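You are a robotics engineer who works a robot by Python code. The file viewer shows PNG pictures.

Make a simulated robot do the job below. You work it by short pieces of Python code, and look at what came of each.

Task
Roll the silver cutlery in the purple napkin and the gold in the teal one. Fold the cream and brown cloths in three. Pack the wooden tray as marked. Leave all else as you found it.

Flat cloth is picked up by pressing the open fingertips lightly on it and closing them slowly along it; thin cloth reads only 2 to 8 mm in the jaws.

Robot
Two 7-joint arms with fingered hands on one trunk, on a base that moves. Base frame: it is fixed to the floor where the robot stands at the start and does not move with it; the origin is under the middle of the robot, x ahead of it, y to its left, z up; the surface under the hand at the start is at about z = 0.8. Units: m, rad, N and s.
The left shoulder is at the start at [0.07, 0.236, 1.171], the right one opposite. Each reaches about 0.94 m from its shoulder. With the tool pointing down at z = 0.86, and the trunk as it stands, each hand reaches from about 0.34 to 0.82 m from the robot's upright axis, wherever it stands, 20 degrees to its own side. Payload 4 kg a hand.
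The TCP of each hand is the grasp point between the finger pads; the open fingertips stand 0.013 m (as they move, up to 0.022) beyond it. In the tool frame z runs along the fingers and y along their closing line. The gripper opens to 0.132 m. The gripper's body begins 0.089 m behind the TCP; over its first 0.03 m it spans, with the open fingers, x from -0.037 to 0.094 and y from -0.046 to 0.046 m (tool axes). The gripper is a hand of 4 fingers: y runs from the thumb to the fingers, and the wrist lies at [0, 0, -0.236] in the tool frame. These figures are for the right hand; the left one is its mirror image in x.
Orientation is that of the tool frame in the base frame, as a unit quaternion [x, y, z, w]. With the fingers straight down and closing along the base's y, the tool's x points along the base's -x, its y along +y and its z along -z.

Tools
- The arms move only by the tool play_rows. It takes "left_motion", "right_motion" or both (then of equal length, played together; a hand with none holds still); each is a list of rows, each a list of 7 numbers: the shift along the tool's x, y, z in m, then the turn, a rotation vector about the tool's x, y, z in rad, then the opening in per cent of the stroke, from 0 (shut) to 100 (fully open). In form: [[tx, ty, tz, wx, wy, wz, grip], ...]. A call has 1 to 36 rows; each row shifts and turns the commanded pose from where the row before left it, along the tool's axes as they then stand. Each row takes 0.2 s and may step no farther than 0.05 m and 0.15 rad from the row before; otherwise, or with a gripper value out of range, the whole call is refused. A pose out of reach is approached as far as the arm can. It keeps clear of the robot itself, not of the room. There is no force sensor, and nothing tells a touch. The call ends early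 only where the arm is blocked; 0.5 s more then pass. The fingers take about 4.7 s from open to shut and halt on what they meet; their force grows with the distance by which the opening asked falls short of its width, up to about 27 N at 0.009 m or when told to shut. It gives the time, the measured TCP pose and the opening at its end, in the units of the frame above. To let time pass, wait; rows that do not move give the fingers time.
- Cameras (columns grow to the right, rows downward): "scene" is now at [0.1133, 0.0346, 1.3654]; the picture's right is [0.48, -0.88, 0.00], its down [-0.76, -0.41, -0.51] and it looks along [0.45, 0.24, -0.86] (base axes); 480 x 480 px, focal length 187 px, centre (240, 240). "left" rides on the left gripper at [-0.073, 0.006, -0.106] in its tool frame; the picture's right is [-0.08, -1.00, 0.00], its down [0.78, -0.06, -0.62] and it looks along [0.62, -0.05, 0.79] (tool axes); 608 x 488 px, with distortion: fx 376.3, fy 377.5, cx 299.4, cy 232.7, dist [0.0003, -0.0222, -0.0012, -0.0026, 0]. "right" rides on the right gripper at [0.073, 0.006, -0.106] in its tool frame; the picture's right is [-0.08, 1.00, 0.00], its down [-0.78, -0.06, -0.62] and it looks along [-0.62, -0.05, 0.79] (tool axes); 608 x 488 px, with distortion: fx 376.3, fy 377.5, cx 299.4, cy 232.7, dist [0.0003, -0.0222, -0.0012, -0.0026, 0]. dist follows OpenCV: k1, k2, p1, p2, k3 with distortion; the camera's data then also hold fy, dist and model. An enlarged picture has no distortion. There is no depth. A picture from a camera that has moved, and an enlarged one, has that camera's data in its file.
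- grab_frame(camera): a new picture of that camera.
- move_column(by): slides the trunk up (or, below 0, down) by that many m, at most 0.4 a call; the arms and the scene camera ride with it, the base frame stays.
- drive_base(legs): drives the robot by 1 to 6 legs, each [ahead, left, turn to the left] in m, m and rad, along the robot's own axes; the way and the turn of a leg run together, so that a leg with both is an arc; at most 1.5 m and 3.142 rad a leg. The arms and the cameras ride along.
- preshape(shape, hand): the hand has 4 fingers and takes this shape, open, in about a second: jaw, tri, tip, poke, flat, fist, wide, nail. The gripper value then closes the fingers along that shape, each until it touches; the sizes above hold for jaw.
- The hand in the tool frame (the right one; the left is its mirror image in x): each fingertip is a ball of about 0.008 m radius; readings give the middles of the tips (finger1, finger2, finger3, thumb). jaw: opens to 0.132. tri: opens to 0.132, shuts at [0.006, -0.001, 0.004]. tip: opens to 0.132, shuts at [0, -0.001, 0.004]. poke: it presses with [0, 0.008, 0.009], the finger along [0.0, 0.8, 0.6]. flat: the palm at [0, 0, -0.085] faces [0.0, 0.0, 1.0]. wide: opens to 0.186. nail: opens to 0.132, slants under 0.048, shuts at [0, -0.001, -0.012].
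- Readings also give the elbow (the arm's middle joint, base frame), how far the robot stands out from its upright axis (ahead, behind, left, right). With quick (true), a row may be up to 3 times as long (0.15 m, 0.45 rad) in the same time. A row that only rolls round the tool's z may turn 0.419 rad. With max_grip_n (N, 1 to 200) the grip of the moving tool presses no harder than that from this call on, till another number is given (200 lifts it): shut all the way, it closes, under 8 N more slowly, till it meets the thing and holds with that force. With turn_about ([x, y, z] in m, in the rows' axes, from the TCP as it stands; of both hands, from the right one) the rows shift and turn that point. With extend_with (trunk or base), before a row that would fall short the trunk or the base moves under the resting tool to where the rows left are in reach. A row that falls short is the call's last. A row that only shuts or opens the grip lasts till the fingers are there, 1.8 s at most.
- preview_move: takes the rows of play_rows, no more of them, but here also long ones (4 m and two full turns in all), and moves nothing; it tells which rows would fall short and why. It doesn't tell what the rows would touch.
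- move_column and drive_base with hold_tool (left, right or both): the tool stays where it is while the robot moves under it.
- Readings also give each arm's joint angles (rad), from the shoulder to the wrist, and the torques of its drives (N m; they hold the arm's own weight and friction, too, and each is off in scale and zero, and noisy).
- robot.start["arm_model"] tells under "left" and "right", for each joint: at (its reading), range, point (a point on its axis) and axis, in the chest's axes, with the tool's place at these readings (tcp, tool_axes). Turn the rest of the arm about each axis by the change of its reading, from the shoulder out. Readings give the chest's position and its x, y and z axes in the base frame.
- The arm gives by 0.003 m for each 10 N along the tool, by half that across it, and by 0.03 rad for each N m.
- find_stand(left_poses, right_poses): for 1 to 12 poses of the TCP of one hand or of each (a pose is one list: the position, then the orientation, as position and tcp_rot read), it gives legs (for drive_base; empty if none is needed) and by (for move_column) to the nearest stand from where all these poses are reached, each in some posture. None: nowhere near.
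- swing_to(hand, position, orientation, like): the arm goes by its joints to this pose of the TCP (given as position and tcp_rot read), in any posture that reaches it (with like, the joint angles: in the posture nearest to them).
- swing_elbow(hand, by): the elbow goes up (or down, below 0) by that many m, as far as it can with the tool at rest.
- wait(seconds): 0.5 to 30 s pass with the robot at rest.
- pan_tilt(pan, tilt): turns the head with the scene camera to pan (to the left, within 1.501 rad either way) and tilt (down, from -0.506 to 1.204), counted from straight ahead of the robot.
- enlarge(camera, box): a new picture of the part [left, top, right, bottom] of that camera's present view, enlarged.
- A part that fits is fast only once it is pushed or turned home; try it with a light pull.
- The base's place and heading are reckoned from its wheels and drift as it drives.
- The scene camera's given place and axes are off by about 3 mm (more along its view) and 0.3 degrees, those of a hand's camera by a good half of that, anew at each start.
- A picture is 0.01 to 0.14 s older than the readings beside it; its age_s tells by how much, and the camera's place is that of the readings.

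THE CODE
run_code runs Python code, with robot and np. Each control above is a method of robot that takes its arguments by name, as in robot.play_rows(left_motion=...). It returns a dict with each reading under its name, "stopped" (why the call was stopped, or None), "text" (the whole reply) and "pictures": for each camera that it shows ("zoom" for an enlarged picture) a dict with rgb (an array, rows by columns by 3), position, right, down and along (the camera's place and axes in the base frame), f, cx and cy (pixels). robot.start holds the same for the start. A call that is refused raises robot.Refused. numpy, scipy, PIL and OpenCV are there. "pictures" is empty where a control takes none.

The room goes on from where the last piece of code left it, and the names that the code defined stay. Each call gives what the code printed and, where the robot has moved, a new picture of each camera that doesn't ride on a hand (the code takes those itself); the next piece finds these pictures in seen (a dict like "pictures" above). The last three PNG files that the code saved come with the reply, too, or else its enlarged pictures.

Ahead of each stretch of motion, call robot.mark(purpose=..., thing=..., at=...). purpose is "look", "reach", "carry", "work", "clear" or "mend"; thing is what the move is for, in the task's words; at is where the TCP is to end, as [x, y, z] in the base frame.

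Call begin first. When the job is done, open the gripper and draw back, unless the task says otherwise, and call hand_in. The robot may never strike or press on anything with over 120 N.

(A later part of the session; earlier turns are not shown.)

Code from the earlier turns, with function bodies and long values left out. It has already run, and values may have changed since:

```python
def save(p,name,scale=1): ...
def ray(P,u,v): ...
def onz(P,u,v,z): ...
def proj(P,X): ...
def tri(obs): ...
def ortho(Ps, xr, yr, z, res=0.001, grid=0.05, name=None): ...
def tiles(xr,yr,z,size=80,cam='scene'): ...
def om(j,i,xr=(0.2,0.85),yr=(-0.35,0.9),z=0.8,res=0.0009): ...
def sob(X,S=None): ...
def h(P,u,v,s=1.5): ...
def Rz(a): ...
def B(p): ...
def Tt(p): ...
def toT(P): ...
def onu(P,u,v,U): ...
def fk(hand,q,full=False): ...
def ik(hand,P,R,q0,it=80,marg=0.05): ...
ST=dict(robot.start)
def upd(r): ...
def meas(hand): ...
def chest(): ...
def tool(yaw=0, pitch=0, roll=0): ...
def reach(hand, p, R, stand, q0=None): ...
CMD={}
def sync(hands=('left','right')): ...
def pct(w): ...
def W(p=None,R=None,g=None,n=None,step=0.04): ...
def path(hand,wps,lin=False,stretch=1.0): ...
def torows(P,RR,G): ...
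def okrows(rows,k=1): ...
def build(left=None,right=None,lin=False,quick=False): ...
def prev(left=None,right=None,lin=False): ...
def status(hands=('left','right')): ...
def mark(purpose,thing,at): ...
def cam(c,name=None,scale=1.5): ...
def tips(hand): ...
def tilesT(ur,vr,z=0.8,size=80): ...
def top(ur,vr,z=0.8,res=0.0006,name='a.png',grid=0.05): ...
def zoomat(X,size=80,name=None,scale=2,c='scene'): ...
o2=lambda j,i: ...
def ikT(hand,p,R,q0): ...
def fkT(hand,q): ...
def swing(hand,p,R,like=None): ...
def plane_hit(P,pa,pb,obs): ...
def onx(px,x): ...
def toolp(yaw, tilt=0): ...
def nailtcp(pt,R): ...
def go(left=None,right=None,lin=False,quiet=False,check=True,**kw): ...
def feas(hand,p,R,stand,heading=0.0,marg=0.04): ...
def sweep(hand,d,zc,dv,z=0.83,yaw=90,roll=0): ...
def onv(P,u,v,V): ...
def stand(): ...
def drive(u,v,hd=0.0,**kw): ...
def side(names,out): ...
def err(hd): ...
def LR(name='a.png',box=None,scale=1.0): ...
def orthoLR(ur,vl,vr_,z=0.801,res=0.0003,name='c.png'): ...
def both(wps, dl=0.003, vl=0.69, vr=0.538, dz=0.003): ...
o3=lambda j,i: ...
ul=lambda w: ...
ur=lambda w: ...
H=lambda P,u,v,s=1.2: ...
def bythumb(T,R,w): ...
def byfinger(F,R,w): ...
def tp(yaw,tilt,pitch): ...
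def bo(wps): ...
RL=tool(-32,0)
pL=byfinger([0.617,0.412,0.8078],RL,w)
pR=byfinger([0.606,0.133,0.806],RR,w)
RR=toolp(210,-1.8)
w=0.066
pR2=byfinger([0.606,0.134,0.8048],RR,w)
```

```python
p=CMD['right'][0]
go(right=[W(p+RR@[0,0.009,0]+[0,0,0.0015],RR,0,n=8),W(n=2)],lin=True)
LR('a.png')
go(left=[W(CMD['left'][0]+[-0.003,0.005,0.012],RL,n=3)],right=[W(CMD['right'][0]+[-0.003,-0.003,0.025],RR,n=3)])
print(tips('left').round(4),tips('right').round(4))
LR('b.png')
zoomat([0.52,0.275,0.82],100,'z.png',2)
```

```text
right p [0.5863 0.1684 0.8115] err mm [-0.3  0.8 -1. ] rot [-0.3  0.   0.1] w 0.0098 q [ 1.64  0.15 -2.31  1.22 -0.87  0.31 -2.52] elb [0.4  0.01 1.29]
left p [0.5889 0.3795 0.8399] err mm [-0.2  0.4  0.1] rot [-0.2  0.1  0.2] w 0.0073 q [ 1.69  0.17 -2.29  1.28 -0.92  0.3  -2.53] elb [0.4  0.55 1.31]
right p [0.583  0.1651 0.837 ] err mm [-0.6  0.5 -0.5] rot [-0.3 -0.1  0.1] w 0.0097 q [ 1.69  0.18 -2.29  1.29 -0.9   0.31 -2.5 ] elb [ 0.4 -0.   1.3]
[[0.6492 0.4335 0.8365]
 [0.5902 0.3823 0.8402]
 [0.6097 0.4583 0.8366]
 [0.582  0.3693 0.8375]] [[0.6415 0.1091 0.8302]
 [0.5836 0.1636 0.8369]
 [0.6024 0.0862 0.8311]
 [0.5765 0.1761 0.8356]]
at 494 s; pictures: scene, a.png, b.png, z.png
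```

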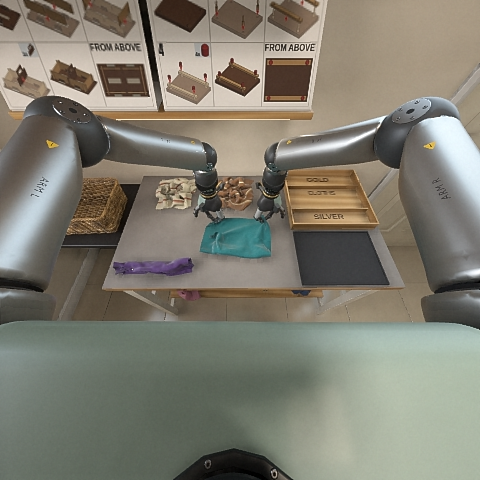

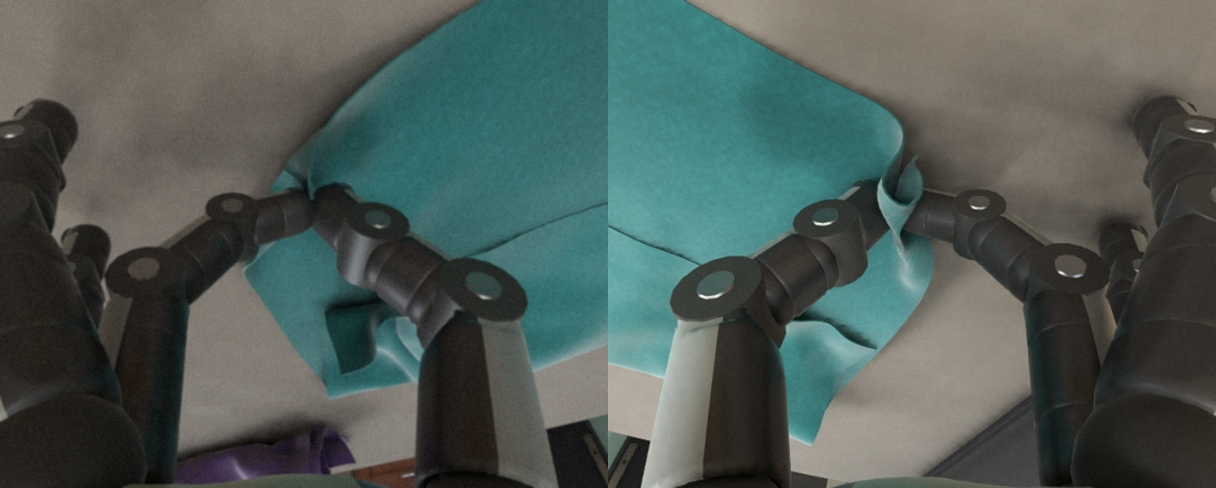

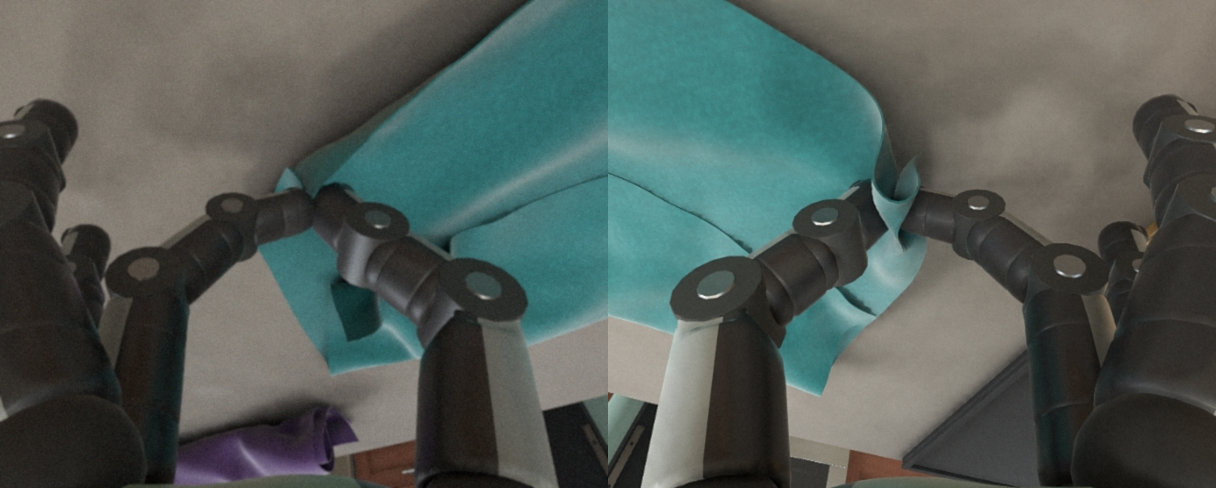

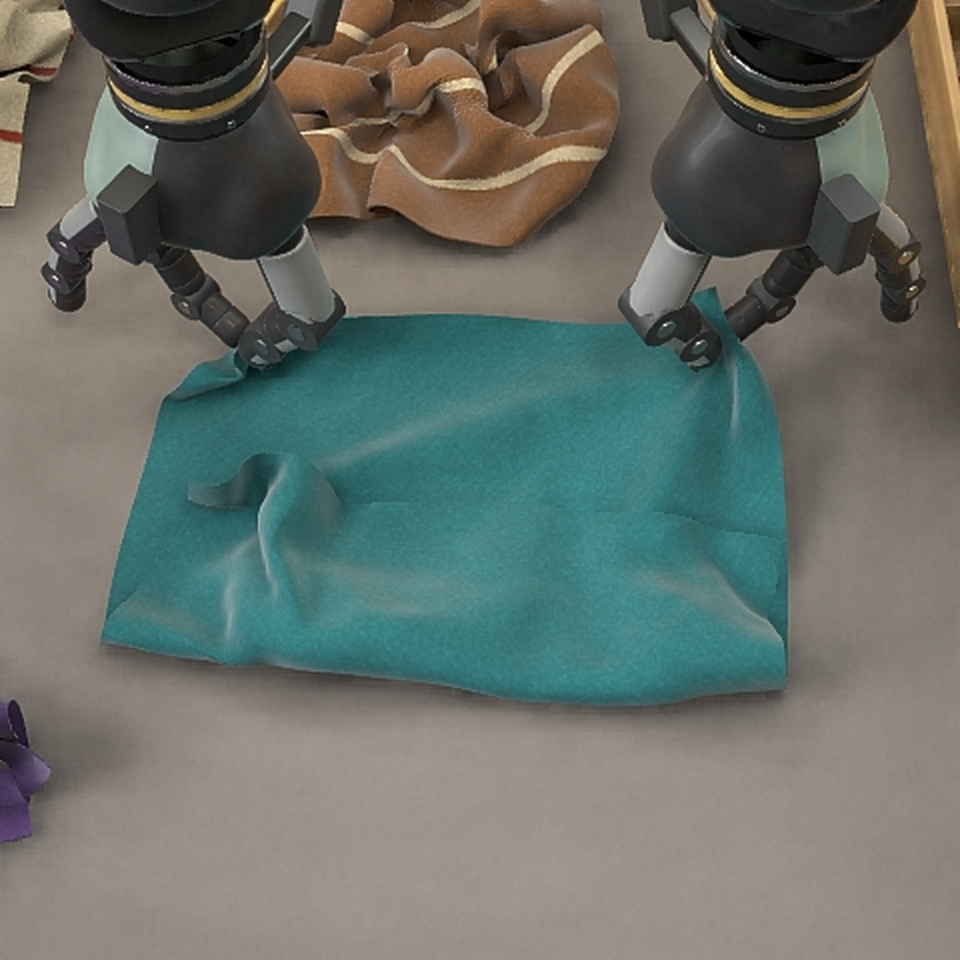

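```python
mark('work','teal napkin, wind the far side over the bundle',[0.362,0.158,0.83])
l=[W([0.555,0.385,0.888],tp(-28,0,6),n=3),W([0.51,0.387,0.922],tp(-26,0,10),n=2),W([0.462,0.387,0.934],tp(-26,2,14),n=3),W([0.412,0.387,0.908],tp(-28,6,19),n=3),W([0.386,0.387,0.865],tp(-32,9,23),n=3)]
r=[W([0.548,0.16,0.89],tp(203,0,6),n=3),W([0.50,0.158,0.925],tp(197,0,10),n=2),W([0.45,0.158,0.937],tp(192,0,14),n=3),W([0.398,0.158,0.91],tp(190,0,19),n=3),W([0.369,0.158,0.865],tp(190,0,23),n=3)]
go(left=l,right=r)
print(tips('left').round(3))
LR('a.png')
zoomat([0.43,0.275,0.82],110,'z.png',2)
```

```text
left p [0.3855 0.387  0.8651] err mm [-0.5  0.   0.1] rot [-0.1 -0.1 -0.1] w 0.0068 q [ 1.76  0.   -2.33  2.28 -1.28 -0.63 -1.38] elb [0.4  0.49 1.33]
right p [0.3683 0.1586 0.864 ] err mm [-0.7  0.6 -1. ] rot [0.3 0.2 0.1] w 0.0094 q [ 1.73  0.25 -2.28  2.35 -1.14 -0.7  -1.29] elb [ 0.39 -0.03  1.32]
[[0.437 0.44  0.897]
 [0.387 0.389 0.865]
 [0.401 0.465 0.882]
 [0.383 0.378 0.858]]
at 498 s; pictures: scene, a.png, z.png
```

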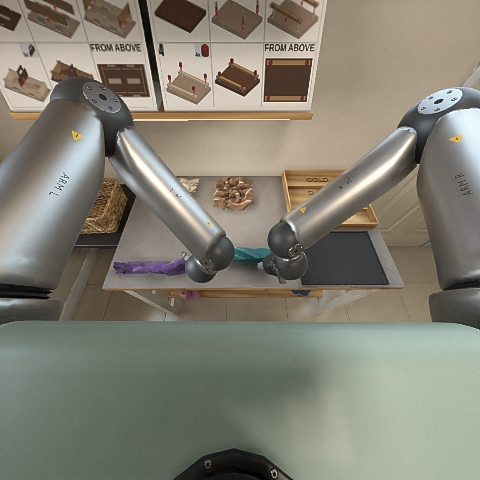

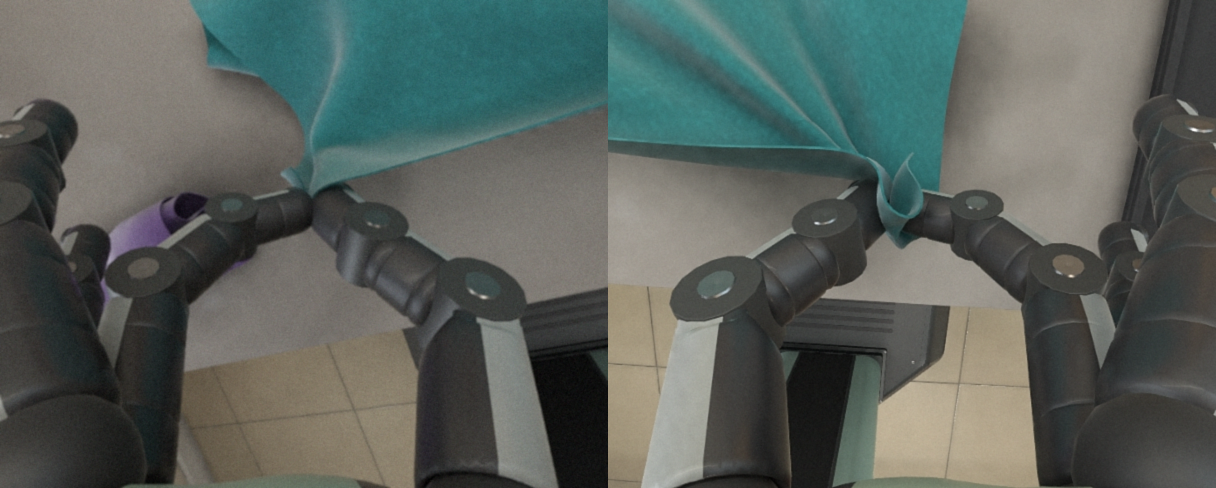

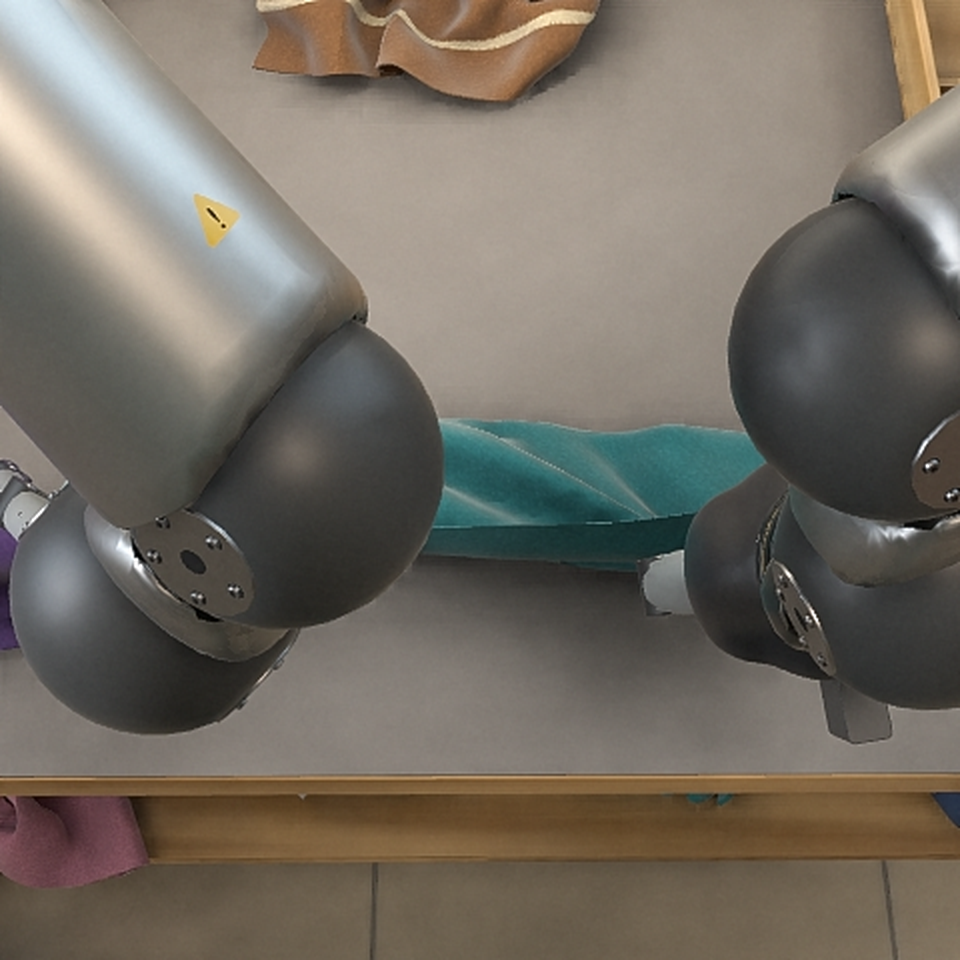

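```python
RL=tp(-34,11,25); RR=tp(190,2,25)
pL=np.array([0.372,0.387,0.833]); pR=np.array([0.355,0.158,0.829])
go(left=[W(pL,RL,n=4)],right=[W(pR,RR,n=4)],quiet=True)
LR('a.png')
mark('clear','teal napkin, far edge',pR+[0,0,0.05])
go(left=[W(pL+[0,0.003,0],None,pct(0.03),n=6),W(pL+[-0.008,0.006,0.05],tp(-20,6,15),pct(0.045),n=3),W([0.40,0.398,0.895],tool(35,3),pct(0.06),n=8),W([0.44,0.40,0.868],tool(90,-3),pct(0.07),n=8)],
   right=[W(pR+[0,-0.003,0],None,pct(0.03),n=6),W(pR+[-0.008,-0.006,0.05],tp(178,0,15),pct(0.045),n=3),W([0.385,0.155,0.89],tool(135,3),pct(0.06),n=8),W([0.425,0.158,0.865],tool(90,-3),pct(0.07),n=8)])
LR('b.png')
top((0.30,0.54),(0.08,0.50),0.81,0.0004,'top.png',0.02)
```

```text
left p [0.4403 0.4007 0.8673] err mm [ 0.3  0.7 -0.7] rot [0.1 0.2 0.2] w 0.0686 q [ 1.7   0.47 -2.08  1.88 -1.12  0.03 -0.18] elb [0.38 0.64 1.31]
right p [0.4246 0.159  0.8642] err mm [-0.4  1.  -0.8] rot [-0.2 -0.2 -0. ] w 0.0692 q [ 1.67  0.45 -2.05  1.92 -1.14 -0.01 -0.14] elb [ 0.38 -0.09  1.3 ]
at 509 s; pictures: scene, a.png, b.png, top.png
```

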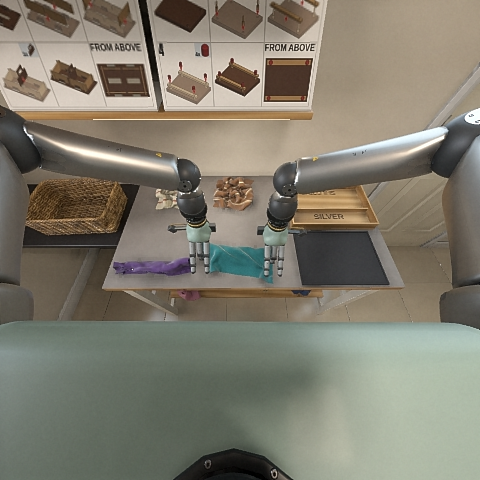

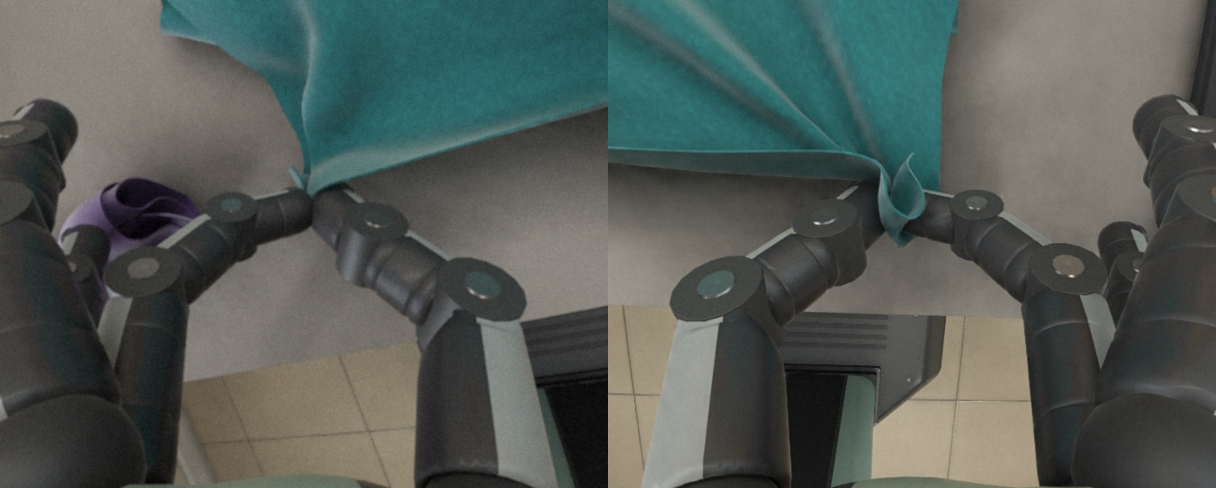

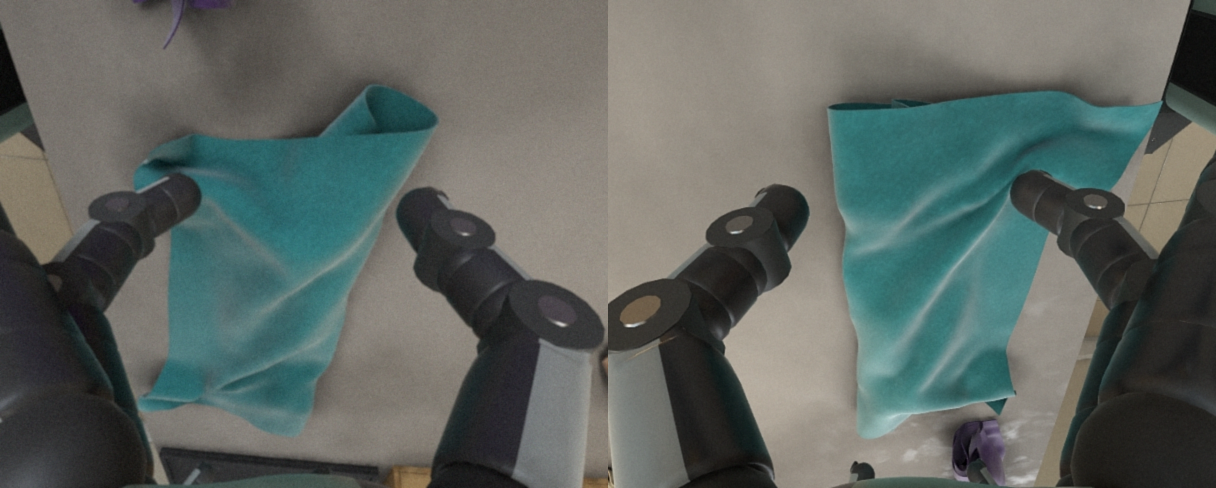

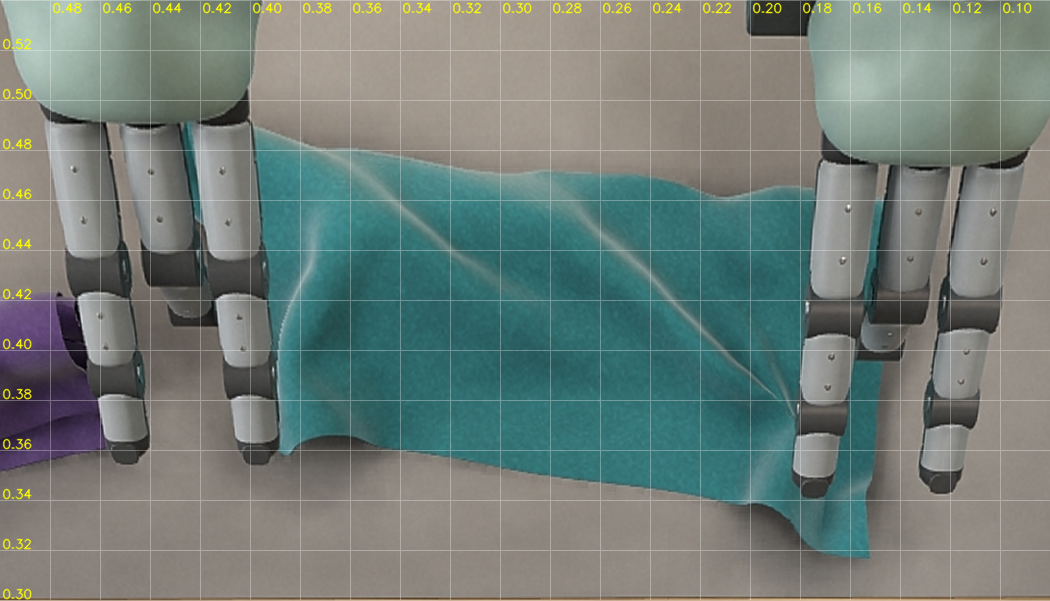

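```python
L,Rr=orthoLR((0.32,0.52),(0.32,0.48),(0.10,0.26),z=0.81,res=0.0003,name='c.png')
Z=LR('a.png',box=[120,50,480,290],scale=1.0)
```

```text
at 509 s; pictures: c.png, a.png
```

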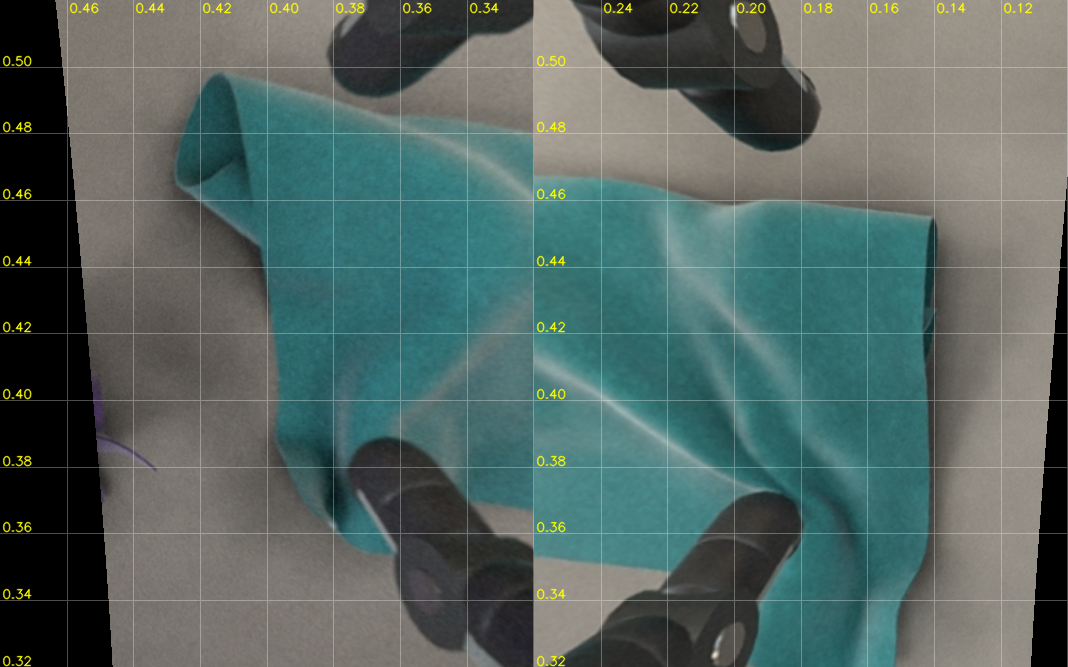

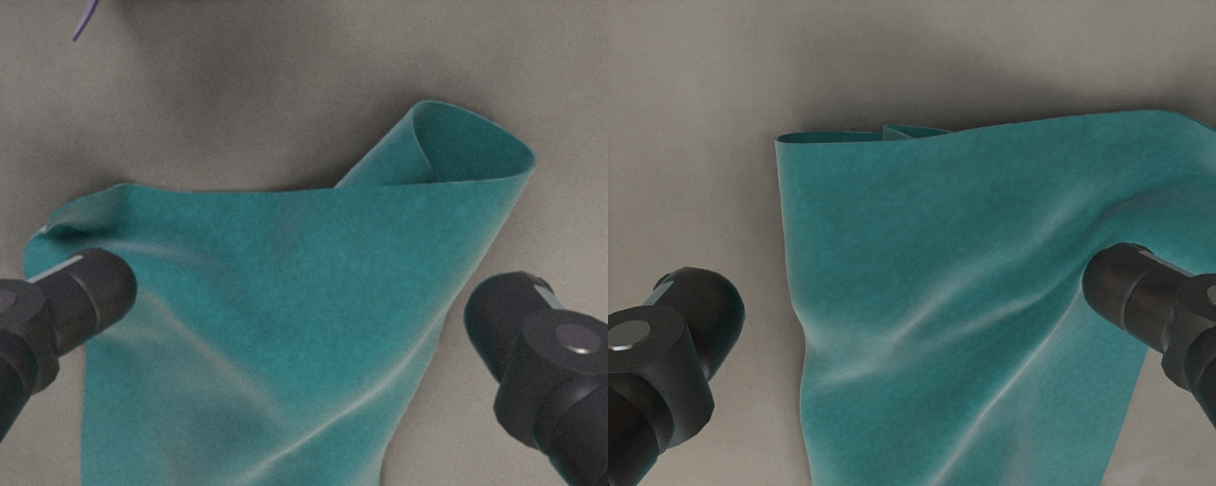

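```python
RL=tool(94,-2); RR=tool(90,-2)
pL=np.array([0.463,0.390,0.8158]); pR=np.array([0.431,0.163,0.8138])
mark('reach','teal roll, both ends',pR)
go(left=[W(pL+[0,0,0.025],RL,pct(0.07),n=3),W(pL,RL,n=3)],right=[W(pR+[0,0,0.025],RR,pct(0.064),n=3),W(pR,RR,n=3)])
mark('work','teal roll, turn it onto its tail',pR)
go(left=[W(g=0,n=13),W(n=2)],right=[W(g=0,n=12),W(n=3)],max_grip_n=20)
print(tips('left').round(4),tips('right').round(4))
LR('a.png')
go(left=[W(pL+[0.0,0.002,0.028],RL,n=4)],right=[W(pR+[0.008,-0.002,0.028],RR,n=4)])
LR('b.png')
zoomat([0.43,0.275,0.82],100,'z.png',2)
```

```text
left p [0.4631 0.3903 0.8169] err mm [0.1 0.3 1.1] rot [ 0.  -0.2  0. ] w 0.0688 q [ 1.6   0.4  -2.12  1.73 -1.04 -0.03 -0.19] elb [0.39 0.62 1.28]
right p [0.4311 0.1645 0.8139] err mm [0.1 1.5 0.1] rot [-0.3  0.2  0. ] w 0.0646 q [ 1.57  0.4  -2.09  1.81 -1.07 -0.09 -0.2 ] elb [ 0.38 -0.07  1.27]
left p [0.463  0.3908 0.8155] err mm [ 0.   0.8 -0.3] rot [-0.1  0.1  0. ] w 0.0106 q [ 1.6   0.4  -2.12  1.72 -1.04 -0.02 -0.19] elb [0.39 0.62 1.28]
right p [0.4313 0.1644 0.8137] err mm [ 0.3  1.4 -0.1] rot [-0.3  0.2  0. ] w 0.0091 q [ 1.57  0.4  -2.09  1.81 -1.07 -0.09 -0.2 ] elb [ 0.38 -0.07  1.27]
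[[0.3778 0.408  0.8177]
 [0.4568 0.3903 0.8137]
 [0.382  0.3627 0.816 ]
 [0.4744 0.3914 0.8129]] [[0.3532 0.1416 0.8137]
 [0.4255 0.1644 0.8118]
 [0.3494 0.1879 0.8153]
 [0.4432 0.1648 0.8112]]
left p [0.4628 0.3928 0.8436] err mm [-0.2  0.8 -0.2] rot [-0.1  0.1  0. ] w 0.0104 q [ 1.65  0.42 -2.09  1.77 -1.08  0.   -0.17] elb [0.38 0.63 1.29]
right p [0.4392 0.1627 0.8417] err mm [ 0.2  1.7 -0.1] rot [-0.3  0.2  0. ] w 0.009 q [ 1.62  0.42 -2.06  1.83 -1.11 -0.04 -0.19] elb [ 0.38 -0.08  1.29]
at 520 s; pictures: scene, a.png, b.png, z.png
```

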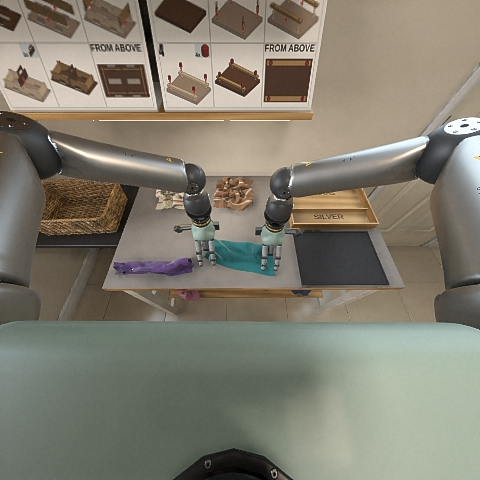

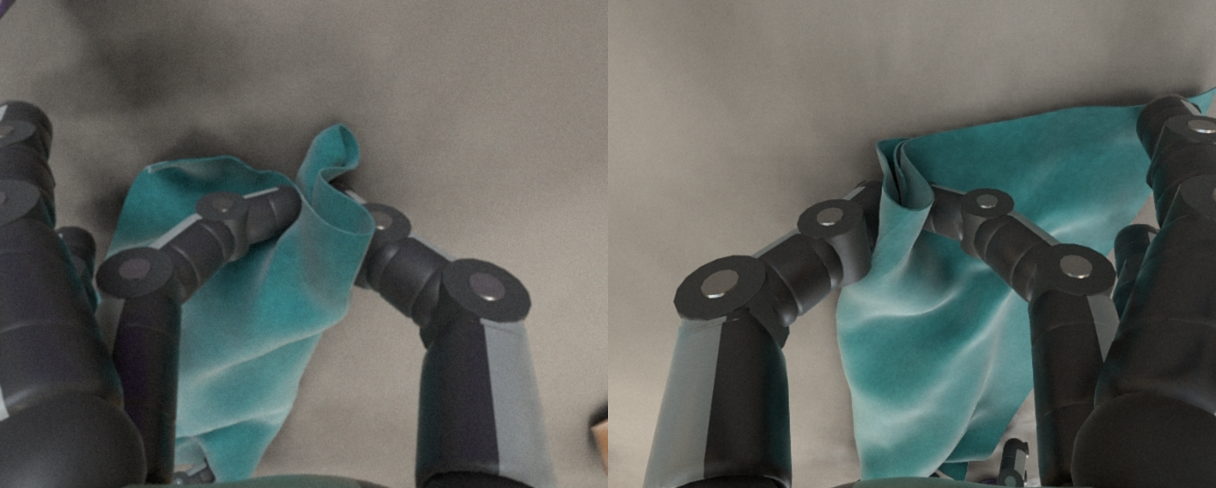

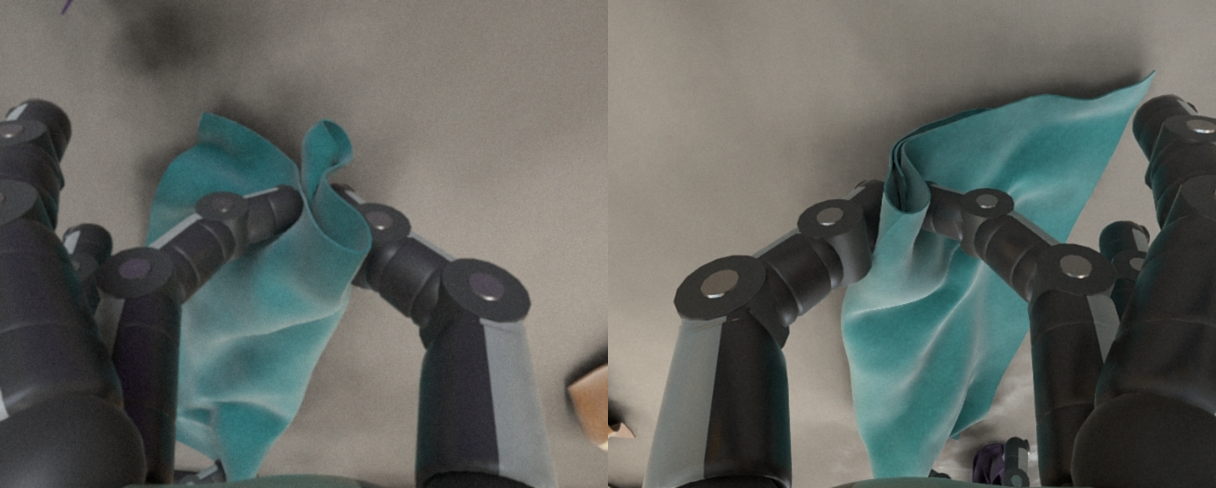

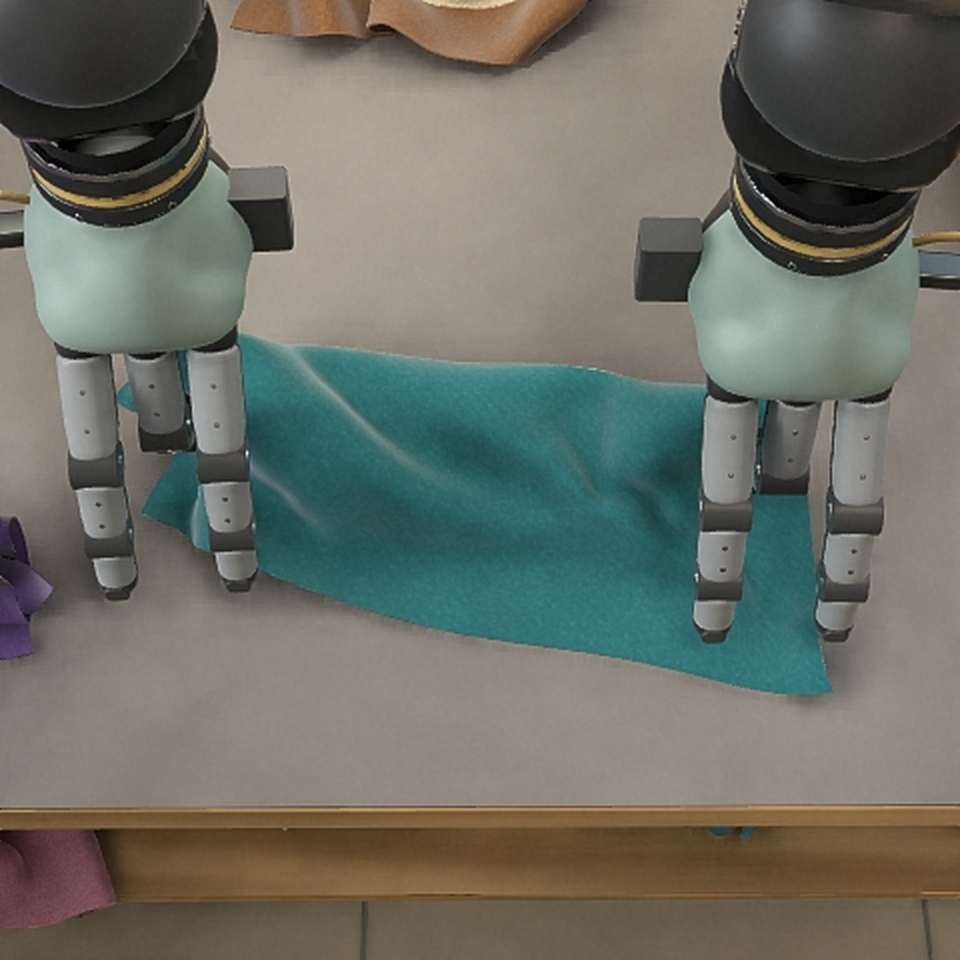

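```python
P=[(0.465,0.89,6,4,0),(0.478,0.912,12,2,-0.004),(0.468,0.886,14,2,-0.008),(0.44,0.864,4,3,-0.012),(0.405,0.848,-22,4,-0.016),(0.373,0.834,-45,4,-0.018)]
go(left=[W([u+0.006,0.394+dv,z+0.003],tool(90,p),n=n) for u,z,p,n,dv in P[:2]],right=[W([u,0.161+dv,z],tool(90,p),n=n) for u,z,p,n,dv in P[:2]])
LR('a.png')
go(left=[W([u+0.006,0.394+dv,z+0.003],tool(90,p),n=n) for u,z,p,n,dv in P[2:]],right=[W([u,0.161+dv,z],tool(90,p),n=n) for u,z,p,n,dv in P[2:]])
LR('b.png')
top((0.30,0.54),(0.06,0.48),0.81,0.0004,'top.png',0.02)
```

```text
left p [0.4839 0.3904 0.9146] err mm [-0.1  0.4 -0.4] rot [-0.4 -0.   0.1] w 0.0103 q [ 1.8   0.48 -2.06  2.   -1.11 -0.18 -0.09] elb [0.37 0.64 1.34]
right p [0.479  0.1586 0.9114] err mm [ 1.   1.6 -0.6] rot [-0.1  0.1 -0. ] w 0.0088 q [ 1.78  0.47 -2.04  2.   -1.14 -0.2  -0.09] elb [ 0.37 -0.1   1.33]
left p [0.38   0.3757 0.8369] err mm [ 1.  -0.3 -0.1] rot [-0.2  0.1  0.1] w 0.0094 q [ 1.52  0.09 -2.28  1.19 -1.3   0.9  -0.62] elb [0.4  0.52 1.25]
right p [0.3741 0.1438 0.8342] err mm [1.1 0.8 0.2] rot [ 0.1  0.2 -0.1] w 0.008 q [ 1.53  0.15 -2.3   1.24 -1.29  0.87 -0.63] elb [0.4  0.01 1.25]
at 527 s; pictures: scene, a.png, b.png, top.png
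```

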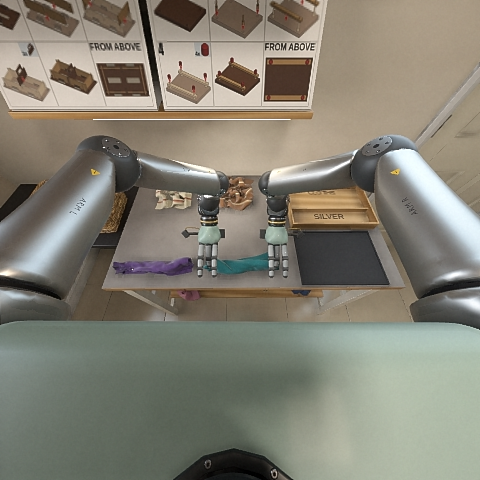

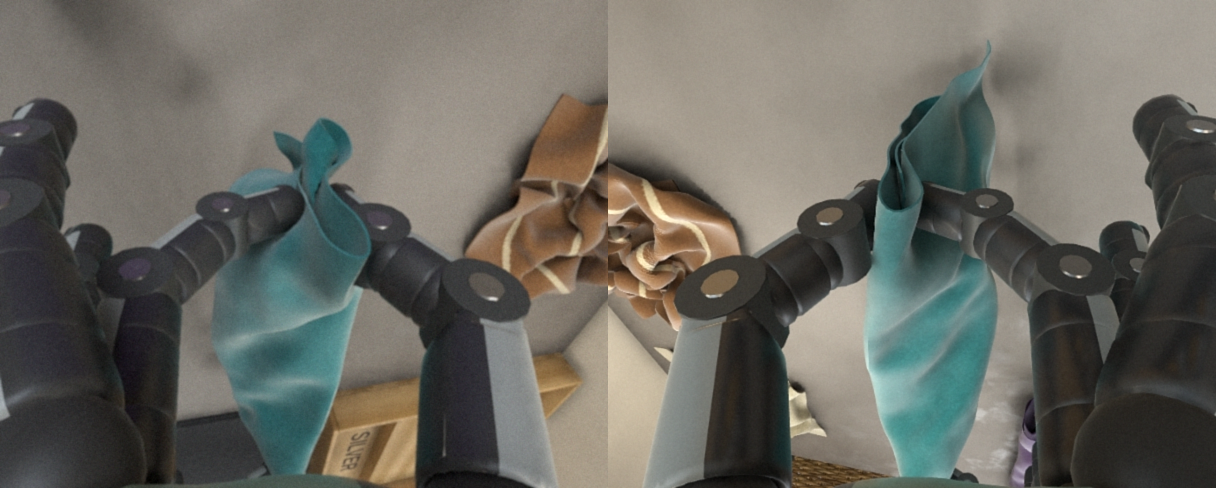

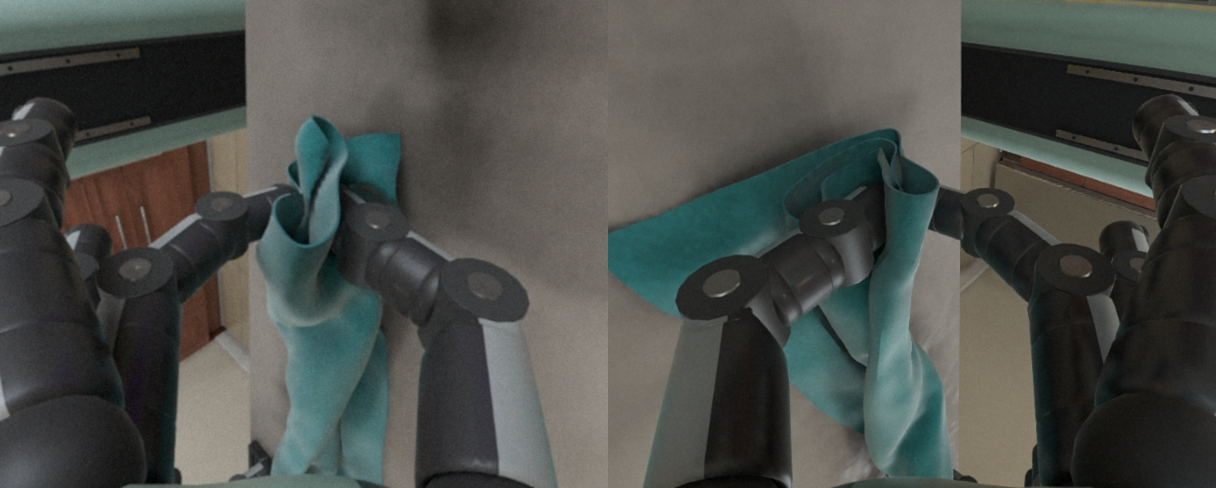

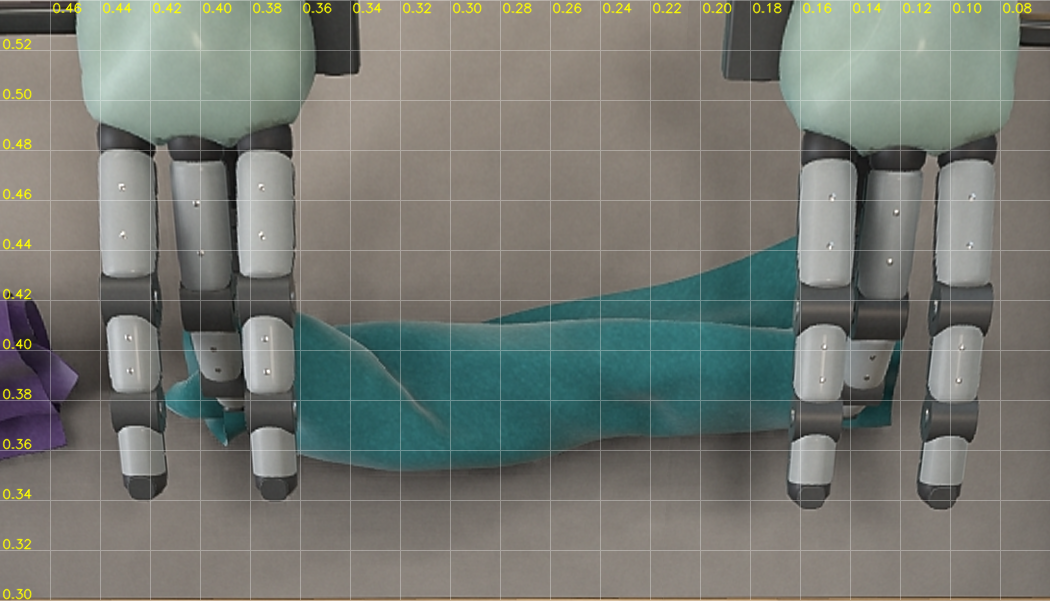

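```python
pL=CMD['left'][0]; pR=CMD['right'][0]; R=tool(90,-38)
mark('clear','teal roll',[0.40,0.14,0.89])
Rl=CMD['left'][1]
TL=pL+Rl@[0,-0.012,0.003]; TR=pR+Rl@[0,-0.012,0.003]
go(left=[W(bythumb(TL+[0.006,0,0],R,0.03),R,pct(0.03),n=6),W([0.405,0.378,0.895],tool(90,-15),pct(0.05),n=5)],
   right=[W(bythumb(TR+[0.006,0,0],R,0.03),R,pct(0.03),n=6),W([0.40,0.14,0.892],tool(90,-15),pct(0.05),n=5)],max_grip_n=200)
LR('b.png')
top((0.30,0.54),(0.06,0.48),0.81,0.0004,'top.png',0.02)
```

```text
left p [0.4057 0.3782 0.8949] err mm [ 0.7  0.2 -0.1] rot [-0.2 -0.1  0.1] w 0.0467 q [ 1.72  0.41 -2.04  1.83 -1.18  0.28 -0.18] elb [0.38 0.62 1.32]
right p [0.4004 0.1409 0.8923] err mm [0.4 0.9 0.3] rot [ 0.  -0.1  0.1] w 0.0478 q [ 1.74  0.47 -2.07  1.87 -1.18  0.27 -0.21] elb [ 0.37 -0.1   1.32]
at 529 s; pictures: scene, b.png, top.png
```

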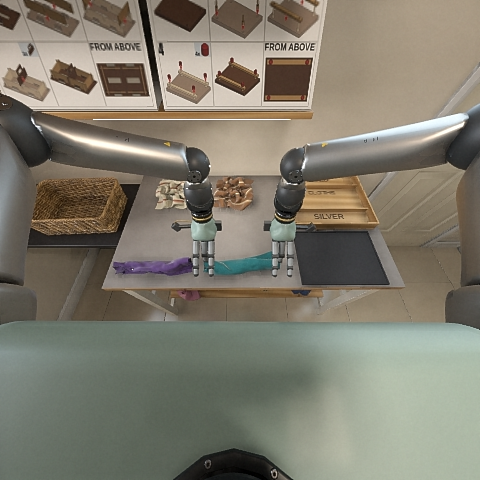

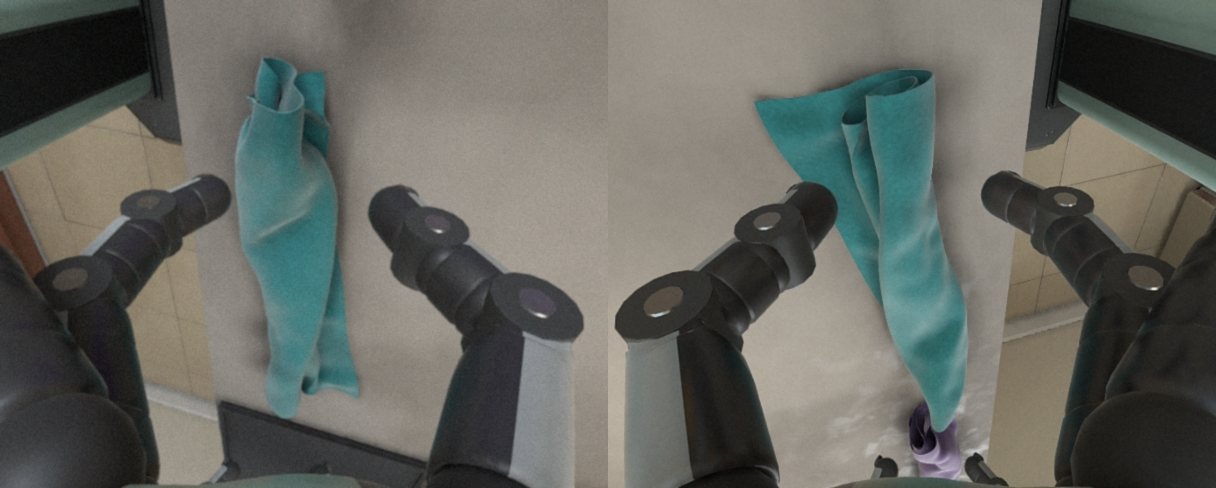

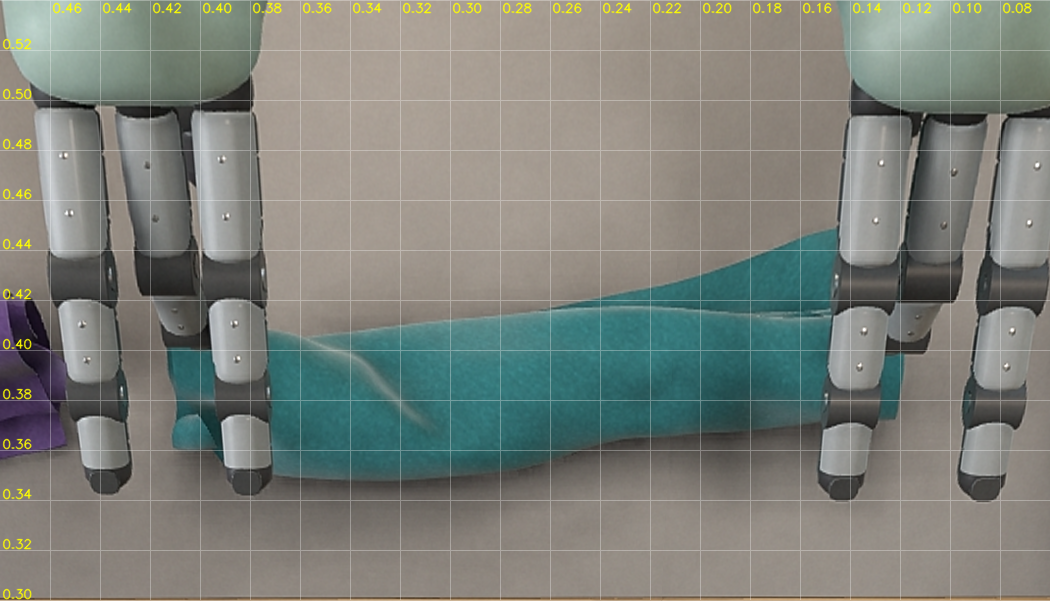

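```python
Z1=zoomat([0.78,0.30,0.81],48,'z1.png',2)
top((0.62,0.92),(0.15,0.75),0.805,0.0004,'top.png',0.02)
print(ST.keys())
```

```text
dict_keys(['stopped', 'text', 'time', 'left_position', 'left_tcp_rot', 'left_grip_width', 'left_shape', 'left_fingertips', 'left_joint angles', 'left_joint torques', 'left_elbow', 'right_position', 'right_tcp_rot', 'right_grip_width', 'right_shape', 'right_fingertips', 'right_joint angles', 'right_joint torques', 'right_elbow', 'trunk travel left (down, up)', 'robot x, y, heading', 'stands out', 'chest position', 'chest axes', 'head pan, tilt', 'pictures', 'arm_model', "left joints allow a turn about the tool's z of", "right joints allow a turn about the tool's z of", 'left hand out of reach, approached as far as the arm can', 'stopped in row 7 (left hand)'])
at 529 s; pictures: z1.png, top.png
```

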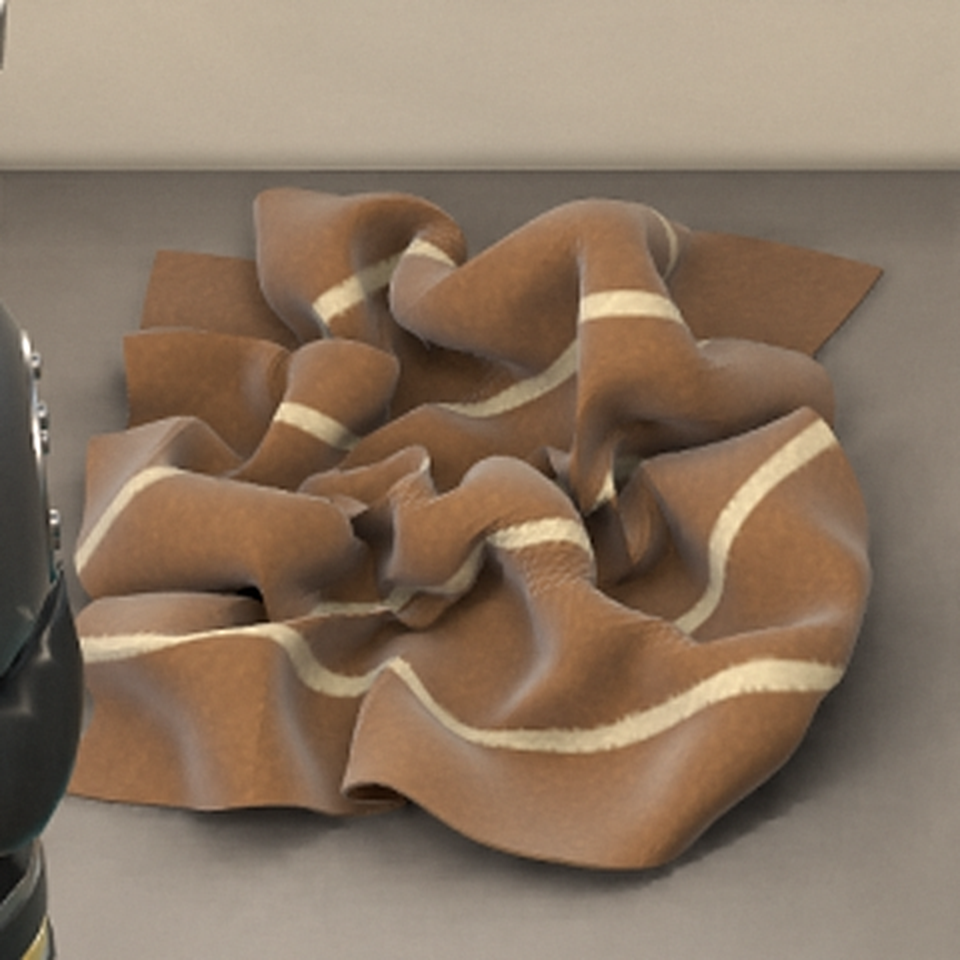

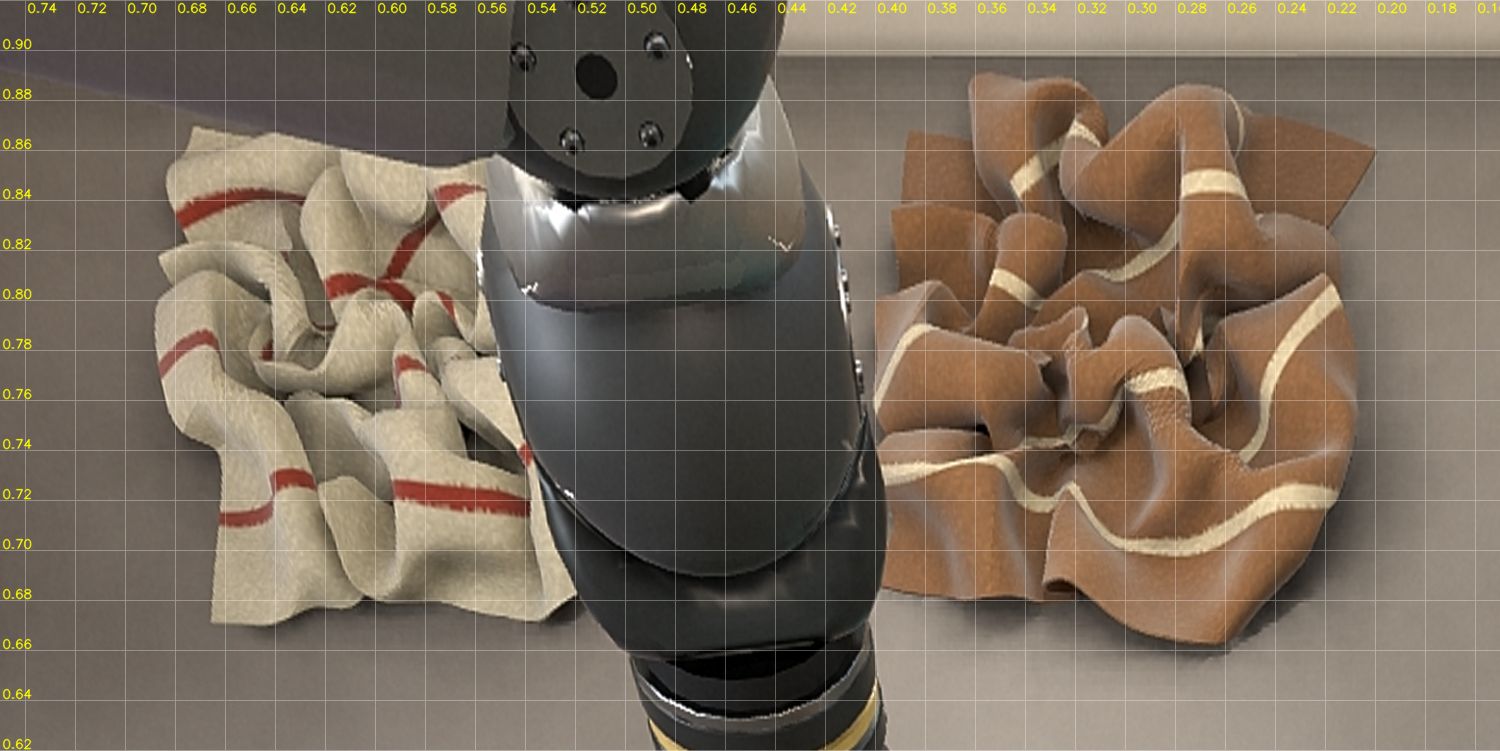

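```python
RL=tp(5,0,22); RR=tp(180,0,22)
pL=byfinger([0.695,0.385,0.85],RL,0.045); pR=byfinger([0.672,0.228,0.85],RR,0.05)
mark('reach','brown cloth, near corners',pR)
go(left=[W([0.53,0.38,0.895],tool(48,5),pct(0.045),n=7),W(pL,RL,pct(0.045),n=7)],right=[W([0.52,0.17,0.895],tool(135,5),pct(0.05),n=7),W(pR,RR,pct(0.05),n=7)])
L,Rr=orthoLR((0.64,0.78),(0.30,0.44),(0.18,0.34),z=0.806,res=0.0003,name='c.png')
LR('a.png')
zoomat([0.72,0.30,0.82],60,'z1.png',2)
```

```text
left p [0.696 0.356 0.856] err mm [0.4 1.4 0.4] rot [-0.1 -0.1  0. ] w 0.0454 q [ 1.61  0.16 -2.15  1.16 -0.86 -0.09 -1.98] elb [0.4  0.54 1.28]
right p [0.6708 0.262  0.8544] err mm [ 0.7  1.  -0.2] rot [-0.2 -0.3  0.1] w 0.0493 q [ 1.61  0.   -2.18  1.14 -0.89 -0.09 -1.93] elb [0.4  0.06 1.28]
at 533 s; pictures: scene, c.png, a.png, z1.png
```

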